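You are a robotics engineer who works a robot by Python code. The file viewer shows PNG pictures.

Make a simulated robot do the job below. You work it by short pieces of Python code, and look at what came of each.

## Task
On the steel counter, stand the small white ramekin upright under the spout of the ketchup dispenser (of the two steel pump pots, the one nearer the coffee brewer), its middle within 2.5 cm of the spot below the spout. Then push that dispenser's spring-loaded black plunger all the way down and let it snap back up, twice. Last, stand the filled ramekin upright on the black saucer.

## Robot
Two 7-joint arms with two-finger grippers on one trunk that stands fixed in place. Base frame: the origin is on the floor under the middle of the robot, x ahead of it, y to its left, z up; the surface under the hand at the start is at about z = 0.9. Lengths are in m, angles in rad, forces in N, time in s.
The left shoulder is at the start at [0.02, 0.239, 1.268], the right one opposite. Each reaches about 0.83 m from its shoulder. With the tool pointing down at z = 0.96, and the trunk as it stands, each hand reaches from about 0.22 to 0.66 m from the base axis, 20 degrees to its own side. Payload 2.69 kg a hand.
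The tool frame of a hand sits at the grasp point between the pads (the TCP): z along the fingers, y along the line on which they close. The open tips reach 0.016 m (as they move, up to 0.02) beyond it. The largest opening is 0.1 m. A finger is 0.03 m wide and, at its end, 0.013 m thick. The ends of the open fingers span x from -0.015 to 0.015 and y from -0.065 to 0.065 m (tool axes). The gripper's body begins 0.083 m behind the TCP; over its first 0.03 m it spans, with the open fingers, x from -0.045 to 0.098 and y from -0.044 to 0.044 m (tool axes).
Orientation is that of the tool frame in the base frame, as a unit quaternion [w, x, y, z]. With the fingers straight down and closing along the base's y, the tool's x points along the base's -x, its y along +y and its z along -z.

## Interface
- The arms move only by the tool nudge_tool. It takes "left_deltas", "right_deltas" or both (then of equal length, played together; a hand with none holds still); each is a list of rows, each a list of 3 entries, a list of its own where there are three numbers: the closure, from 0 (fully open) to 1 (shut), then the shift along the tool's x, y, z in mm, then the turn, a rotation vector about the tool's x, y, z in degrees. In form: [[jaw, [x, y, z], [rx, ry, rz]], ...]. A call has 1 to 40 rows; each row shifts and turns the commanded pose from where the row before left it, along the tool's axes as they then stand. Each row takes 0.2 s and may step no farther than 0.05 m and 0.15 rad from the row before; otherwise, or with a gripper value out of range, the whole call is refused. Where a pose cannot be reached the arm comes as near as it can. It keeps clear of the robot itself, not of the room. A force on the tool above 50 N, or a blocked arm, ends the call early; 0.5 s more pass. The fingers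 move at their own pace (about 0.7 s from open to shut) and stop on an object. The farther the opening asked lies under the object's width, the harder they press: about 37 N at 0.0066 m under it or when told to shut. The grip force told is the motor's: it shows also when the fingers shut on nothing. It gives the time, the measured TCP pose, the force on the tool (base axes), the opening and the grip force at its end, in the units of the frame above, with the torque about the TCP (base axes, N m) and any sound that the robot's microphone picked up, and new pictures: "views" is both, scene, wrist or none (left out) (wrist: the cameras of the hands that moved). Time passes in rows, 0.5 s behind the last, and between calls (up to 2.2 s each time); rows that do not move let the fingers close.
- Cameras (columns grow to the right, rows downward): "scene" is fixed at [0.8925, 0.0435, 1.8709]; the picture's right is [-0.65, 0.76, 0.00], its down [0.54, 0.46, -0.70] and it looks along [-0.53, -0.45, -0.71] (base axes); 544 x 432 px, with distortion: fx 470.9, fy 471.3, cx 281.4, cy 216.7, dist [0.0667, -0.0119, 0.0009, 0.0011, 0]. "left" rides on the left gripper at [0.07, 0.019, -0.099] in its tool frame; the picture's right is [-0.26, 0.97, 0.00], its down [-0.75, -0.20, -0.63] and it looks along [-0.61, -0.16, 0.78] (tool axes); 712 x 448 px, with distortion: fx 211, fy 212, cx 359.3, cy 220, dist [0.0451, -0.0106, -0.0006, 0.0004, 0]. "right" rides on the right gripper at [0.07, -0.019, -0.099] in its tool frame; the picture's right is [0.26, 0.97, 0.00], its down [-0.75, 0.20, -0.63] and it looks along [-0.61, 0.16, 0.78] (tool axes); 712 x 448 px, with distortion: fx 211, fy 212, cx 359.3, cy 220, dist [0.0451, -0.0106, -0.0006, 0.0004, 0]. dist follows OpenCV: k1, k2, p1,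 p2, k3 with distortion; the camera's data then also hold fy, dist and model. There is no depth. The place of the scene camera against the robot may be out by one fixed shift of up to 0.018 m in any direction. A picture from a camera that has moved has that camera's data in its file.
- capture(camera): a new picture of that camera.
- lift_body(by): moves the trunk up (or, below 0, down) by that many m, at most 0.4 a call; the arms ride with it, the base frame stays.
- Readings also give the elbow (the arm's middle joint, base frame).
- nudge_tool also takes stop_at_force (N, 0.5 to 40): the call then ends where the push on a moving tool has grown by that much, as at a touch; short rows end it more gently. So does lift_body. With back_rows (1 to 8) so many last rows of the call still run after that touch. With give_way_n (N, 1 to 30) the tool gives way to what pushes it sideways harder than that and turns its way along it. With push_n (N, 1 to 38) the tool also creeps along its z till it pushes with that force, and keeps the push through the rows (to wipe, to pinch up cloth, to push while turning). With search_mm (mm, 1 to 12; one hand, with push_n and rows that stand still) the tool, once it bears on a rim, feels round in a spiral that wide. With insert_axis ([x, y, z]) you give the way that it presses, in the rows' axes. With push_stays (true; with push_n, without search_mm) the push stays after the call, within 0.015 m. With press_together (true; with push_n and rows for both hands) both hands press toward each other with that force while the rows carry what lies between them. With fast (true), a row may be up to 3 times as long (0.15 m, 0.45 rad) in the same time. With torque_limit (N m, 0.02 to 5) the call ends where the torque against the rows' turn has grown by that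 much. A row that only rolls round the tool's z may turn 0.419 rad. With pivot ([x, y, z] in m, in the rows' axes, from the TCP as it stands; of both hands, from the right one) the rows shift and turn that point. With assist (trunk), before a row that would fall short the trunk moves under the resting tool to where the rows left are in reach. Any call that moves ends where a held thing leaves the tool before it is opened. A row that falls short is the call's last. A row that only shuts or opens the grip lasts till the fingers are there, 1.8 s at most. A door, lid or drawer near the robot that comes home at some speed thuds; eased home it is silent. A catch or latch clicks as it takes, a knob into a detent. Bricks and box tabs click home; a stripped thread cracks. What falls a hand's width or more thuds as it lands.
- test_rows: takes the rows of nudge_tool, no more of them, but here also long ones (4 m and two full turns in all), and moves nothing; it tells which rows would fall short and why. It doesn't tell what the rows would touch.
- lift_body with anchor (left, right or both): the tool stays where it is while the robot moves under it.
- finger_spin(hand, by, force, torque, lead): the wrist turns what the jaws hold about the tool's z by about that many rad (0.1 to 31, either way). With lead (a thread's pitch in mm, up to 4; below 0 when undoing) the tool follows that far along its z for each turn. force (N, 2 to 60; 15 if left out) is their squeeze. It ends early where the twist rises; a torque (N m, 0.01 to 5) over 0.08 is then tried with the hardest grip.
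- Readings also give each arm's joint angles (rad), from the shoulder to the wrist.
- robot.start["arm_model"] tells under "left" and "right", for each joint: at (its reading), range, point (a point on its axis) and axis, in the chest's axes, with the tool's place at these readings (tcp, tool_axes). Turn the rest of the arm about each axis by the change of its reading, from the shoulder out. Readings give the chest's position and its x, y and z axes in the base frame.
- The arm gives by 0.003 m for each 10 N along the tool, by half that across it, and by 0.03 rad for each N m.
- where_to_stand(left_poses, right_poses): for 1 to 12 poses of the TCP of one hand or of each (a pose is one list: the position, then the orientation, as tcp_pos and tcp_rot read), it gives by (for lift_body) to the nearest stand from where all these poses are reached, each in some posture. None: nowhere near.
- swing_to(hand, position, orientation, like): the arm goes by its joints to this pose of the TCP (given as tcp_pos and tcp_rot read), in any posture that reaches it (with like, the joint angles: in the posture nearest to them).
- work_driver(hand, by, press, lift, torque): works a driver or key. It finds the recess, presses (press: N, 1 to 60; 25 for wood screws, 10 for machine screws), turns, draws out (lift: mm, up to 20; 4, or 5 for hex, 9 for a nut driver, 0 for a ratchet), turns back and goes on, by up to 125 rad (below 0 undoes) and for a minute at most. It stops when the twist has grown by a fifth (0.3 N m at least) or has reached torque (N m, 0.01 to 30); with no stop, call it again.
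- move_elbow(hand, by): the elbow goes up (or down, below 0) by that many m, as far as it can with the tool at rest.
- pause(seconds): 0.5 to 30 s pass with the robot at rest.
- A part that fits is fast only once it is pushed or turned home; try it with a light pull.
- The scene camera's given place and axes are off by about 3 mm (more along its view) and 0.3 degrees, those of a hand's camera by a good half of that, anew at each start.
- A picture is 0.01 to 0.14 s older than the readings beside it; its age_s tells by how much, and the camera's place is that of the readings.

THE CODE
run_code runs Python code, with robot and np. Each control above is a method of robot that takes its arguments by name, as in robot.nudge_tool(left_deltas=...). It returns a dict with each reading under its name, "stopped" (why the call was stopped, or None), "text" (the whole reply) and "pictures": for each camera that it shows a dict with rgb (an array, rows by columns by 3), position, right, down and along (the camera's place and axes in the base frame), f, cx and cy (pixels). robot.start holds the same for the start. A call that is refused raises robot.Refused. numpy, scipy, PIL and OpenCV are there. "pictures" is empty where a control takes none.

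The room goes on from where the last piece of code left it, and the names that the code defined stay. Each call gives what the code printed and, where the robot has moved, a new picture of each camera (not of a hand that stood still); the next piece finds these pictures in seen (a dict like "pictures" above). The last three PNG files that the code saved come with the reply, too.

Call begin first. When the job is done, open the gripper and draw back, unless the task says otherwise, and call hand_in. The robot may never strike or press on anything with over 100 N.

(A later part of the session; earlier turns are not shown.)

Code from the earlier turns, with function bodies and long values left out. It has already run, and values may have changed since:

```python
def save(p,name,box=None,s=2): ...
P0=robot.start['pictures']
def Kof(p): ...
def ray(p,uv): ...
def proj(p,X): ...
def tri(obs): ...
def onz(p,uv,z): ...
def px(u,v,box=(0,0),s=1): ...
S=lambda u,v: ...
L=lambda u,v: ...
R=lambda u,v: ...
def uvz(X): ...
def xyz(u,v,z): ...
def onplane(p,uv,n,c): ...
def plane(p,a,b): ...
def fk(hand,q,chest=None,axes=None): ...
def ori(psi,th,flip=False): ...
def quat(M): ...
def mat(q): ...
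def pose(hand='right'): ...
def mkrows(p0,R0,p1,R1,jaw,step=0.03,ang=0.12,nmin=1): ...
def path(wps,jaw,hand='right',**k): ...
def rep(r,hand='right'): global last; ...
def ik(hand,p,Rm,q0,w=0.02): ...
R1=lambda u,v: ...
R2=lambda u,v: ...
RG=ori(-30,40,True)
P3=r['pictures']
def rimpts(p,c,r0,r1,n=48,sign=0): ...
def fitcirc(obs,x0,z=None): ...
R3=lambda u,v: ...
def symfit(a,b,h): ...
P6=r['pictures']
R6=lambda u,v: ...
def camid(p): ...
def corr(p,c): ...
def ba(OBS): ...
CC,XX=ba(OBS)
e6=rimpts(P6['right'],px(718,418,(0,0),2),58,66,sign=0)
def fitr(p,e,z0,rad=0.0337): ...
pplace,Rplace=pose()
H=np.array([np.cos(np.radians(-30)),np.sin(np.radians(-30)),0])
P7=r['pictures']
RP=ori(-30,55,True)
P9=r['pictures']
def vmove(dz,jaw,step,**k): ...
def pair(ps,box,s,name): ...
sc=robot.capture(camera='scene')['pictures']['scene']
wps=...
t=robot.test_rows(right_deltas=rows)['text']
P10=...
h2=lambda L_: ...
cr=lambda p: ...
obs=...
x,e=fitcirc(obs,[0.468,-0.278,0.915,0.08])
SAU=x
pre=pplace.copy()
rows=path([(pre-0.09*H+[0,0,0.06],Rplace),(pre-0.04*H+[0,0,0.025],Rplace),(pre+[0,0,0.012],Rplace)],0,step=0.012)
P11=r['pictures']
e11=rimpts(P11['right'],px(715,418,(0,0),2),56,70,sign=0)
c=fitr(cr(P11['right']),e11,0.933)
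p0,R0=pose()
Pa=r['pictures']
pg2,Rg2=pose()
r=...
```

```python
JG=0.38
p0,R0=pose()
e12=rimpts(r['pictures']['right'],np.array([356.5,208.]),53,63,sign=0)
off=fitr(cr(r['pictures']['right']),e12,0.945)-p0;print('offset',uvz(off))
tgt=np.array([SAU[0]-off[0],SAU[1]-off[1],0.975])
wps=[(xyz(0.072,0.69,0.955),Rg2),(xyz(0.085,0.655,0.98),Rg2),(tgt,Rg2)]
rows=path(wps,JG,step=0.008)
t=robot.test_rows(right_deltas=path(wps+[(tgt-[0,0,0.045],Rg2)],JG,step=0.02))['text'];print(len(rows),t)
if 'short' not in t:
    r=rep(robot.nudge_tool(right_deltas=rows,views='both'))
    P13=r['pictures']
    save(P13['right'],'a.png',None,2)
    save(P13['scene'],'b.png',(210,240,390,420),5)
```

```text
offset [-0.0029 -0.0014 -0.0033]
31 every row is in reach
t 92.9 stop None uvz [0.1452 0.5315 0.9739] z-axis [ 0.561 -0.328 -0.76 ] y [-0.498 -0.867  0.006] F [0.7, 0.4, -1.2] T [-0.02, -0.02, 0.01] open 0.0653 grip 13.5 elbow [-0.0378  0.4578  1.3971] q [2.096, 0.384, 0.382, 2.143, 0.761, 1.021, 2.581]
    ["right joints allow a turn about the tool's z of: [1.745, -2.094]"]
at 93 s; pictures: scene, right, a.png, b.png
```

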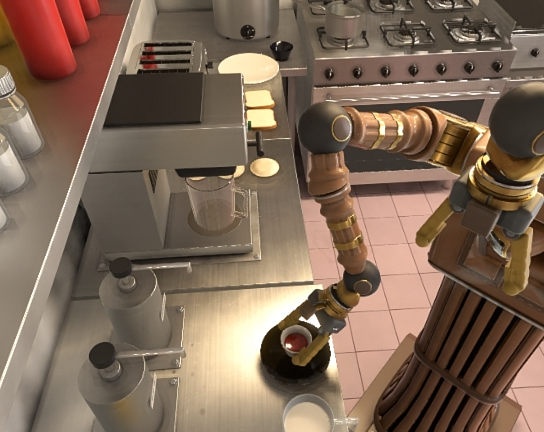

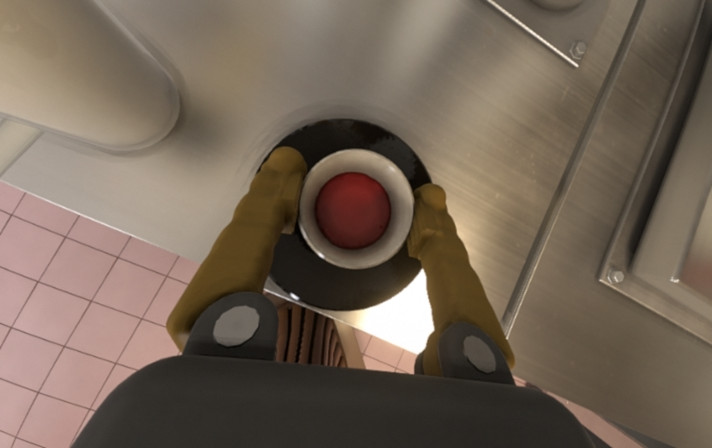

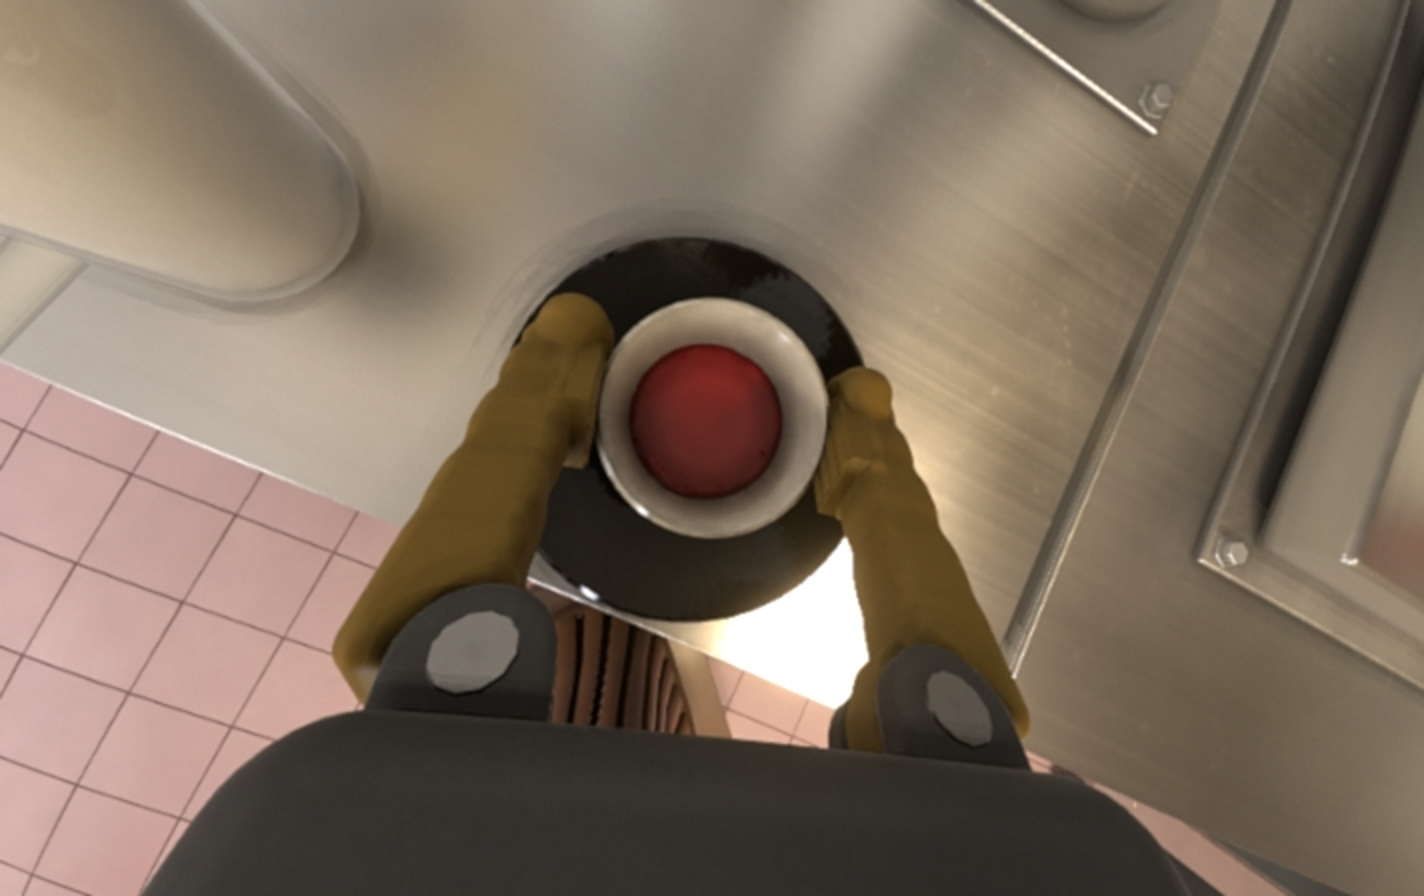

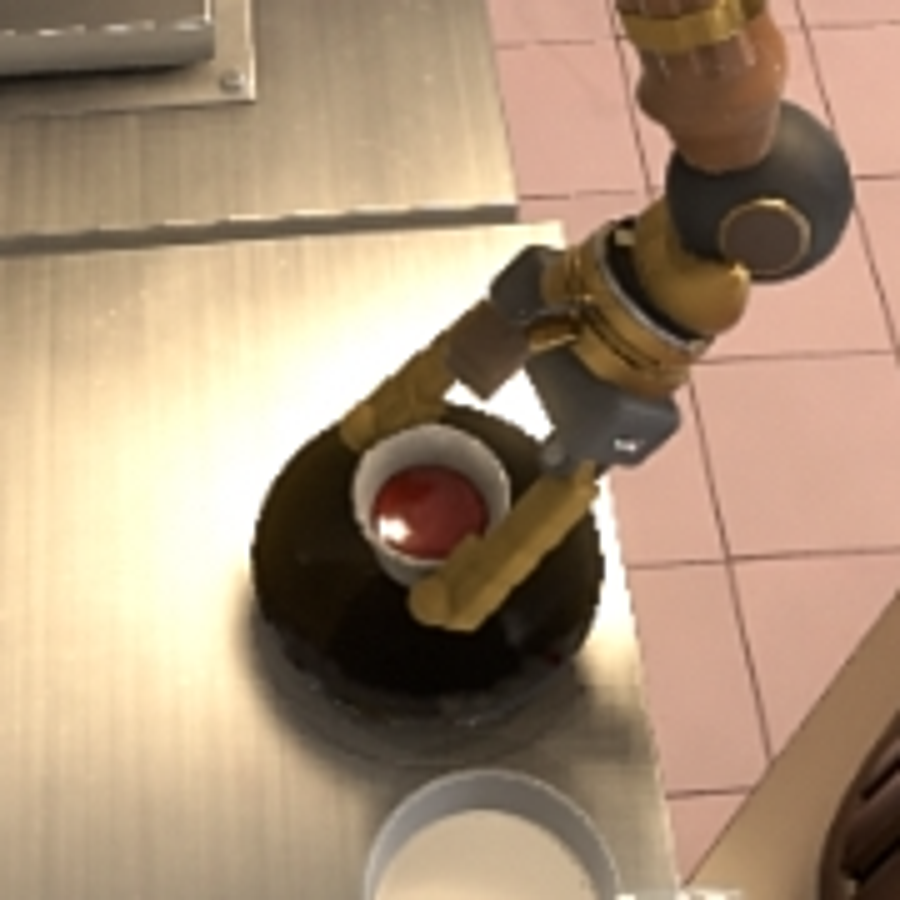

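```python
ob=[(cr(P13['right']),h2([(690,237),(620,249),(560,286),(770,257),(830,305),(860,357),(845,537),(790,590),(700,620),(620,610),(560,572)]))]
x,e=fitcirc(ob,SAU,z=0.9227);print('saucer',uvz(x[:3]),x[3],e)
c=fitr(cr(P13['right']),rimpts(P13['right'],np.array([356.5,208.]),53,63,sign=0),0.975);print('ramekin',uvz(c))
d=np.array([x[0]-c[0],x[1]-c[1],0]);print(uvz(d));d=np.clip(d,-0.006,0.006)
p0,R0=pose()
r=rep(robot.nudge_tool(right_deltas=mkrows(p0,R0,p0+d+[0,0,0.957-p0[2]],R0,JG,step=0.004)))
r=vmove(-0.027,JG,0.001,stop_at_force=2.5,views='both')
P14=r['pictures']
r=rep(robot.pause(seconds=0.6))
save(P14['right'],'a.png',(180,50,540,370),3)
save(P14['scene'],'b.png',(210,240,390,420),5)
```

```text
saucer [0.1402 0.5283 0.9227] 0.07646176333486565 0.26965296215824347
ramekin [0.1426 0.5285 0.9743]
[-0.0024 -0.0002  0.    ]
t 94.3 stop None uvz [0.1426 0.533  0.9566] z-axis [ 0.562 -0.326 -0.76 ] y [-0.498 -0.867  0.004] F [0.7, 0.3, -1.6] T [-0.01, 0.0, 0.03] open 0.0653 grip 14.1 elbow [-0.0334  0.4598  1.3798] q [2.042, 0.386, 0.379, 2.121, 0.717, 1.033, 2.606]
    ["right joints allow a turn about the tool's z of: [1.745, -2.094]"]
t 98.8 stop stopped in row 20 (right hand): the force on the tool changed by as much as was asked; the commanded pose now lies on the row's line, as far along as the tool got uvz [0.1433 0.5322 0.9408] z-axis [ 0.562 -0.325 -0.76 ] y [-0.496 -0.868  0.005] F [0.4, 0.4, -1.2] T [-0.01, -0.01, 0.0] open 0.0653 grip 14.4 elbow [-0.026   0.4632  1.3651] q [1.991, 0.382, 0.384, 2.091, 0.691, 1.04, 2.621]
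    ["right joints allow a turn about the tool's z of: [1.745, -2.094]", "stopped in row 20 (right hand): the force on the tool changed by as much as was asked; the commanded pose now lies on the row's line, as far along as the tool got"]
t 99.5 stop None uvz [0.1427 0.5322 0.941 ] z-axis [ 0.561 -0.33  -0.759] y [-0.499 -0.866  0.008] F [-0.4, 0.3, -0.7] T [0.02, 0.04, 0.02] open 0.0653 grip 14.1 elbow [-0.0297  0.4665  1.3661] q [1.991, 0.382, 0.384, 2.093, 0.689, 1.04, 2.623]
at 99 s; pictures: scene, right, a.png, b.png
```

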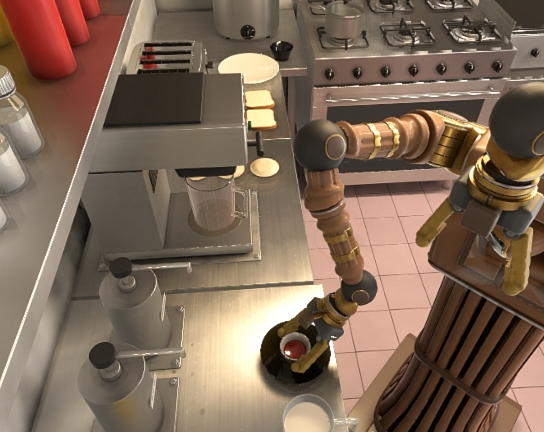

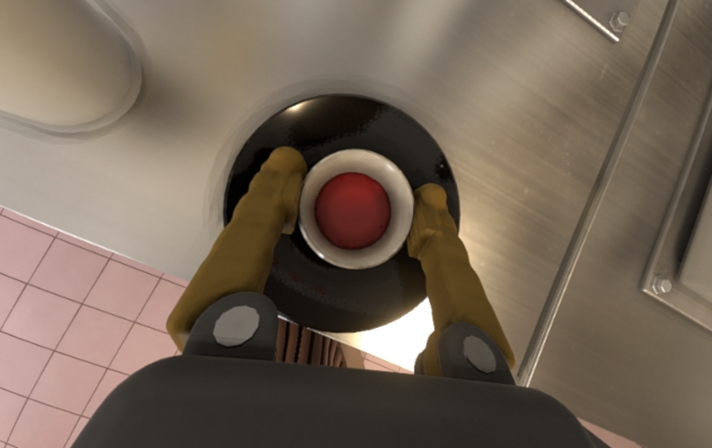

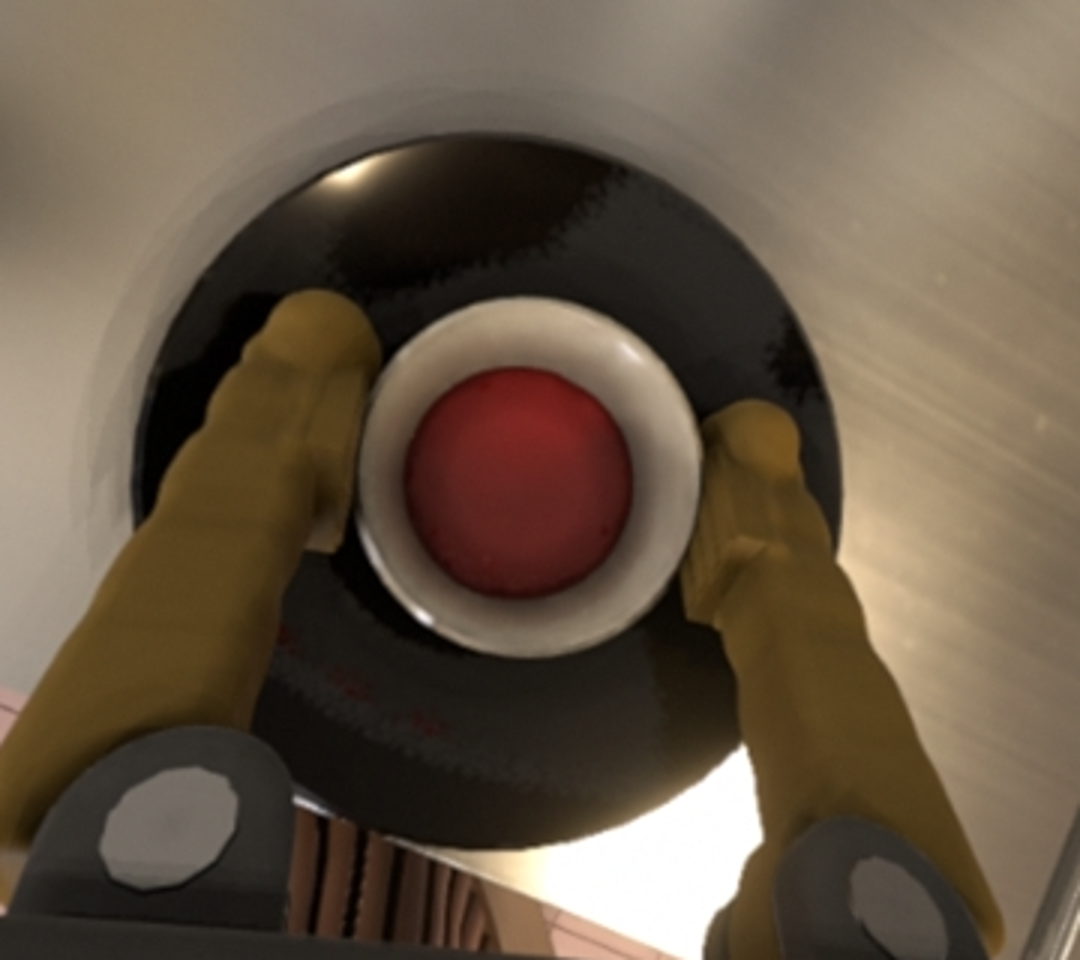

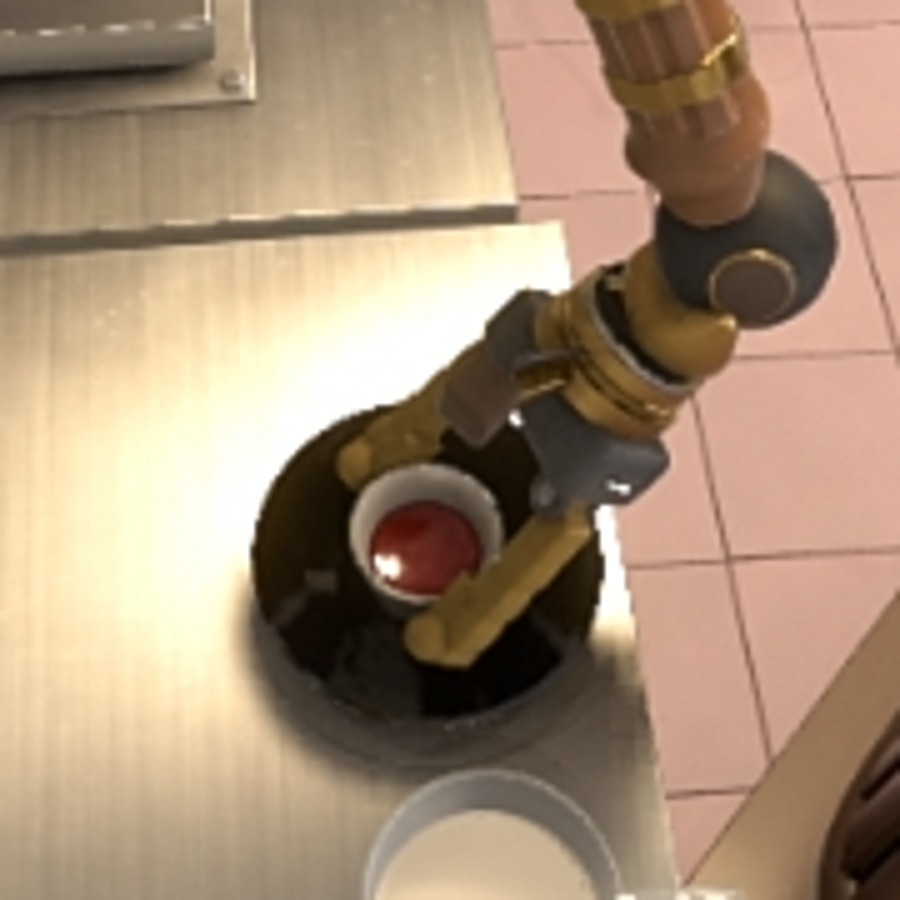

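```python
r=vmove(-0.0015,JG,0.00075)
r=rep(robot.pause(seconds=0.6))
if r['right_wrist_force'][2]>0.3:
    r=rep(robot.nudge_tool(right_deltas=[[j,[0,0,0],[0,0,0]] for j in (0.33,0.28,0.22,0.17,0.17)]))
    r=vmove(0.04,0.17,0.005)
    p0,R0=pose()
    r=rep(robot.nudge_tool(right_deltas=mkrows(p0,R0,p0+[0,0,0.04],R0,0,step=0.01),views='both'))
    P15=r['pictures']
    save(P15['right'],'a.png',(180,50,540,370),3)
    save(P15['scene'],'b.png',(210,240,390,420),5)
```

```text
t 100.2 stop None uvz [0.1428 0.5324 0.9407] z-axis [ 0.562 -0.325 -0.76 ] y [-0.496 -0.868  0.005] F [-0.6, -0.5, -1.1] T [0.01, 0.0, -0.01] open 0.0653 grip 13.9 elbow [-0.0279  0.4634  1.3664] q [1.99, 0.382, 0.384, 2.091, 0.689, 1.04, 2.623]
    ["right joints allow a turn about the tool's z of: [1.745, -2.094]"]
t 100.8 stop None uvz [0.1428 0.5324 0.9407] z-axis [ 0.562 -0.325 -0.76 ] y [-0.496 -0.868  0.005] F [-0.3, -0.2, 0.5] T [0.02, -0.01, 0.01] open 0.0653 grip 14.2 elbow [-0.0279  0.4634  1.3664] q [1.99, 0.384, 0.384, 2.091, 0.689, 1.04, 2.623]
t 102.3 stop None uvz [0.1426 0.5319 0.9408] z-axis [ 0.567 -0.326 -0.756] y [-0.494 -0.869  0.004] F [0.2, -0.7, -0.6] T [0.0, -0.02, -0.01] open 0.0824 grip 0.0 elbow [-0.0269  0.4693  1.3648] q [1.986, 0.384, 0.384, 2.093, 0.681, 1.045, 2.628]
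    ["right joints allow a turn about the tool's z of: [1.745, -2.094]"]
t 104.6 stop None uvz [0.1416 0.5329 0.9797] z-axis [ 0.567 -0.326 -0.756] y [-0.494 -0.869  0.004] F [-0.4, 0.0, 0.3] T [-0.02, 0.0, 0.03] open 0.0824 grip 0.0 elbow [-0.0458  0.4583  1.4   ] q [2.112, 0.407, 0.384, 2.159, 0.756, 1.03, 2.566]
    ["right joints allow a turn about the tool's z of: [1.745, -2.094]"]
t 106.0 stop None uvz [0.1438 0.5314 1.0211] z-axis [ 0.562 -0.329 -0.759] y [-0.5   -0.866  0.005] F [0.0, 1.2, -0.3] T [0.05, 0.03, 0.0] open 0.0996 grip 0.1 elbow [-0.0615  0.4451  1.4324] q [2.238, 0.415, 0.393, 2.203, 0.869, 1.004, 2.484]
    ["right joints allow a turn about the tool's z of: [1.745, -2.269]"]
at 106 s; pictures: scene, right, a.png, b.png
```

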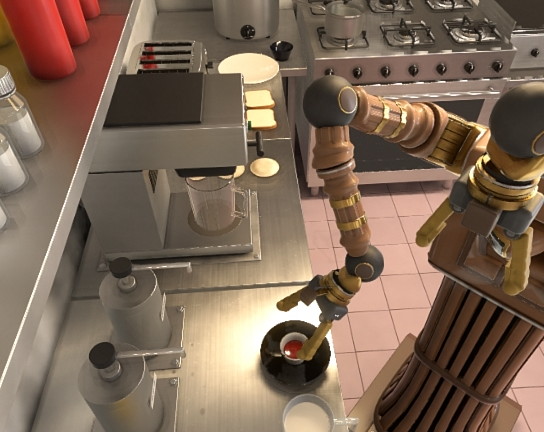

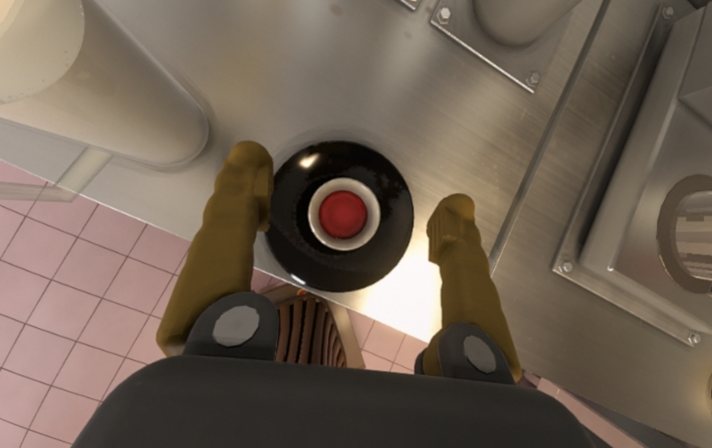

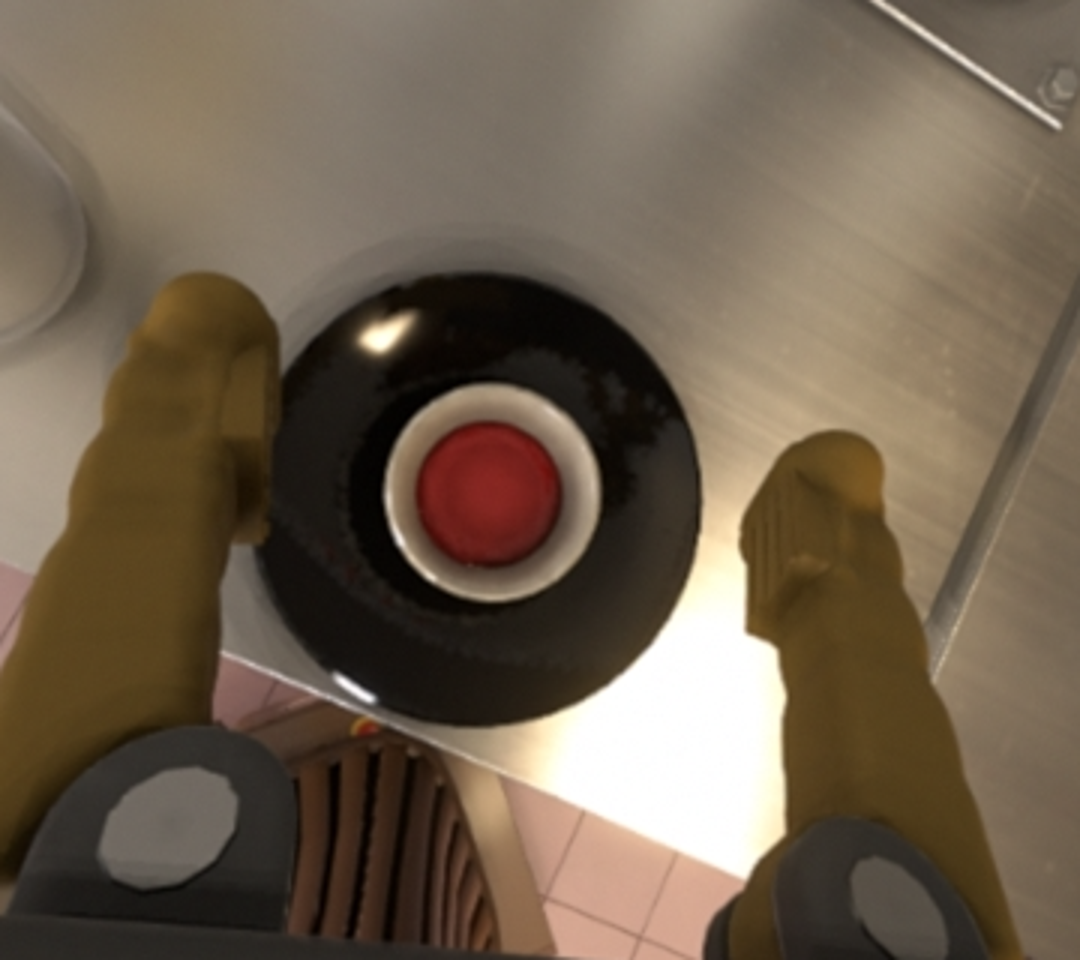

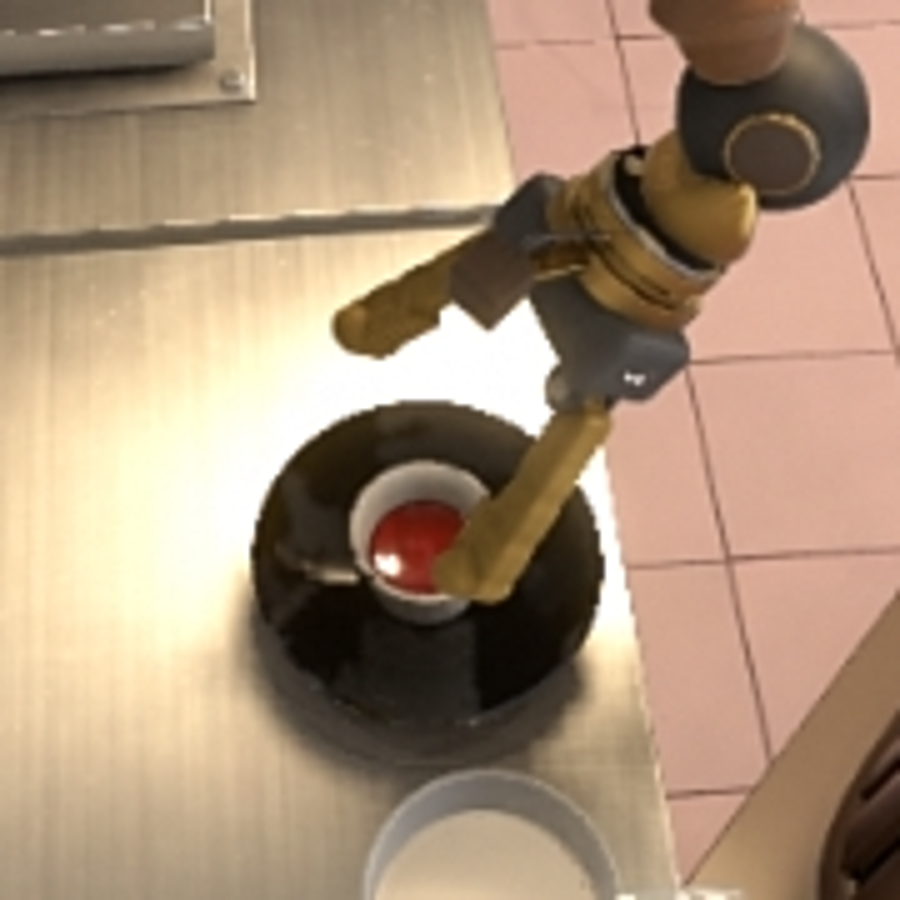

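```python
rows=path([(xyz(0.10,0.55,1.10),ori(-30,30,True)),(xyz(0.07,0.56,1.18),ori(-30,22,True))],0,step=0.015)
t=robot.test_rows(right_deltas=rows)['text'];print(t)
if 'short' not in t:
    r=rep(robot.nudge_tool(right_deltas=rows))
r=rep(robot.pause(seconds=2))
sc=robot.capture(camera='scene')['pictures']['scene']
pair([P0['scene'],sc],(60,130,370,432),3,'b.png')
```

```text
every row is in reach
t 109.3 stop None uvz [0.0696 0.56   1.1795] z-axis [ 0.323 -0.187 -0.928] y [-0.493 -0.87   0.003] F [0.9, -0.2, 0.0] T [0.02, -0.01, -0.03] open 0.0996 grip 0.0 elbow [-0.2273  0.3929  1.4996] q [2.859, 0.696, 0.248, 2.103, 1.841, 0.932, 1.347]
    ["right joints allow a turn about the tool's z of: [2.443, -4.363]"]
t 111.3 stop None uvz [0.0695 0.5598 1.1788] z-axis [ 0.322 -0.188 -0.928] y [-0.494 -0.87   0.005] F [-0.1, 0.6, 0.1] T [-0.02, 0.01, -0.01] open 0.0996 grip 0.1 elbow [-0.2273  0.3929  1.4996] q [2.861, 0.698, 0.246, 2.105, 1.84, 0.932, 1.347]
at 111 s; pictures: scene, right, b.png
```

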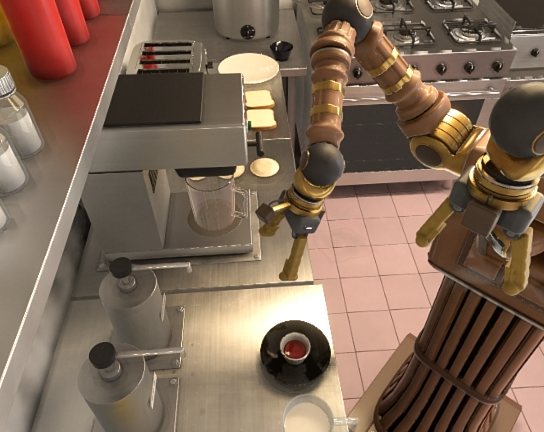

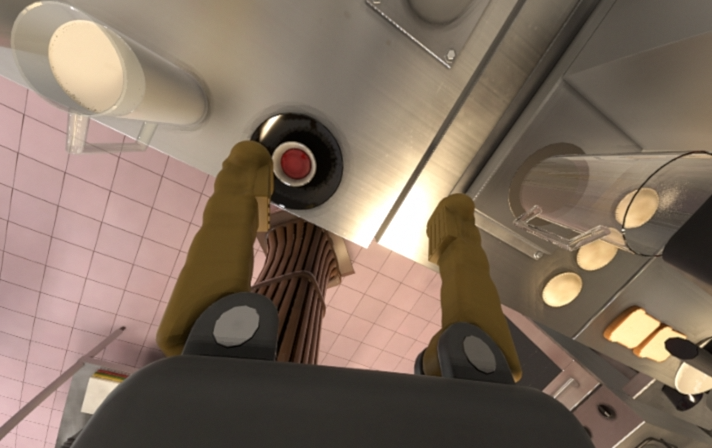

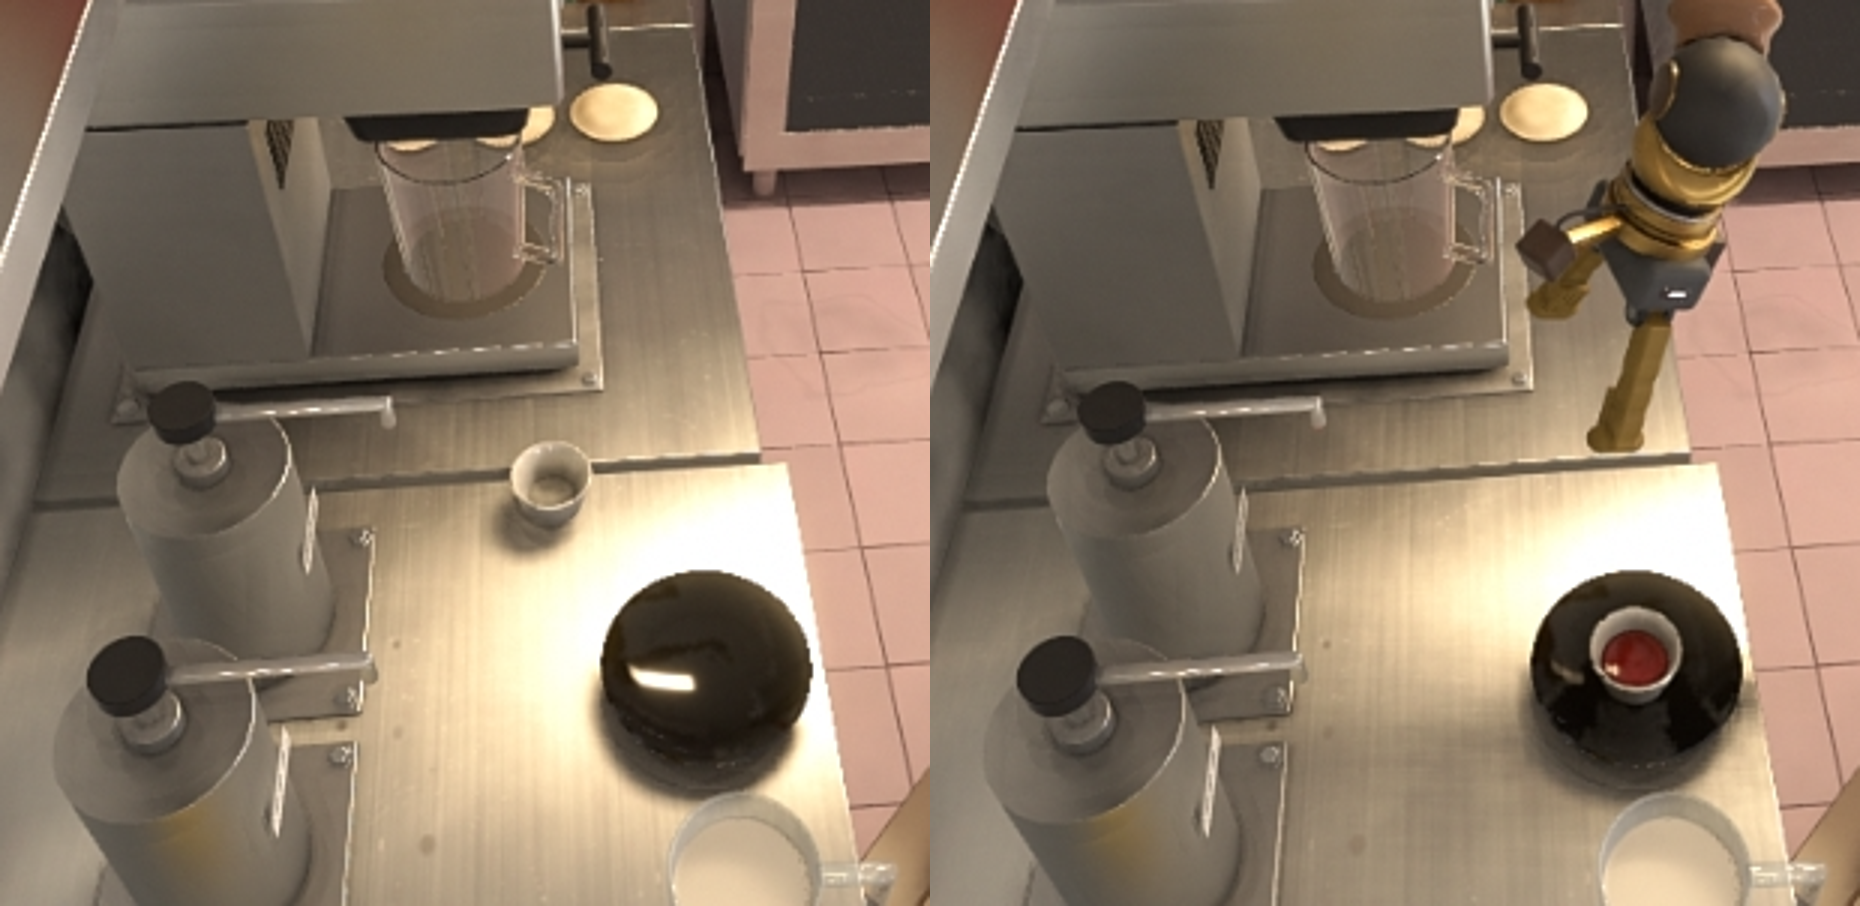

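Request:
hand_in()

```text
Handed in.
```

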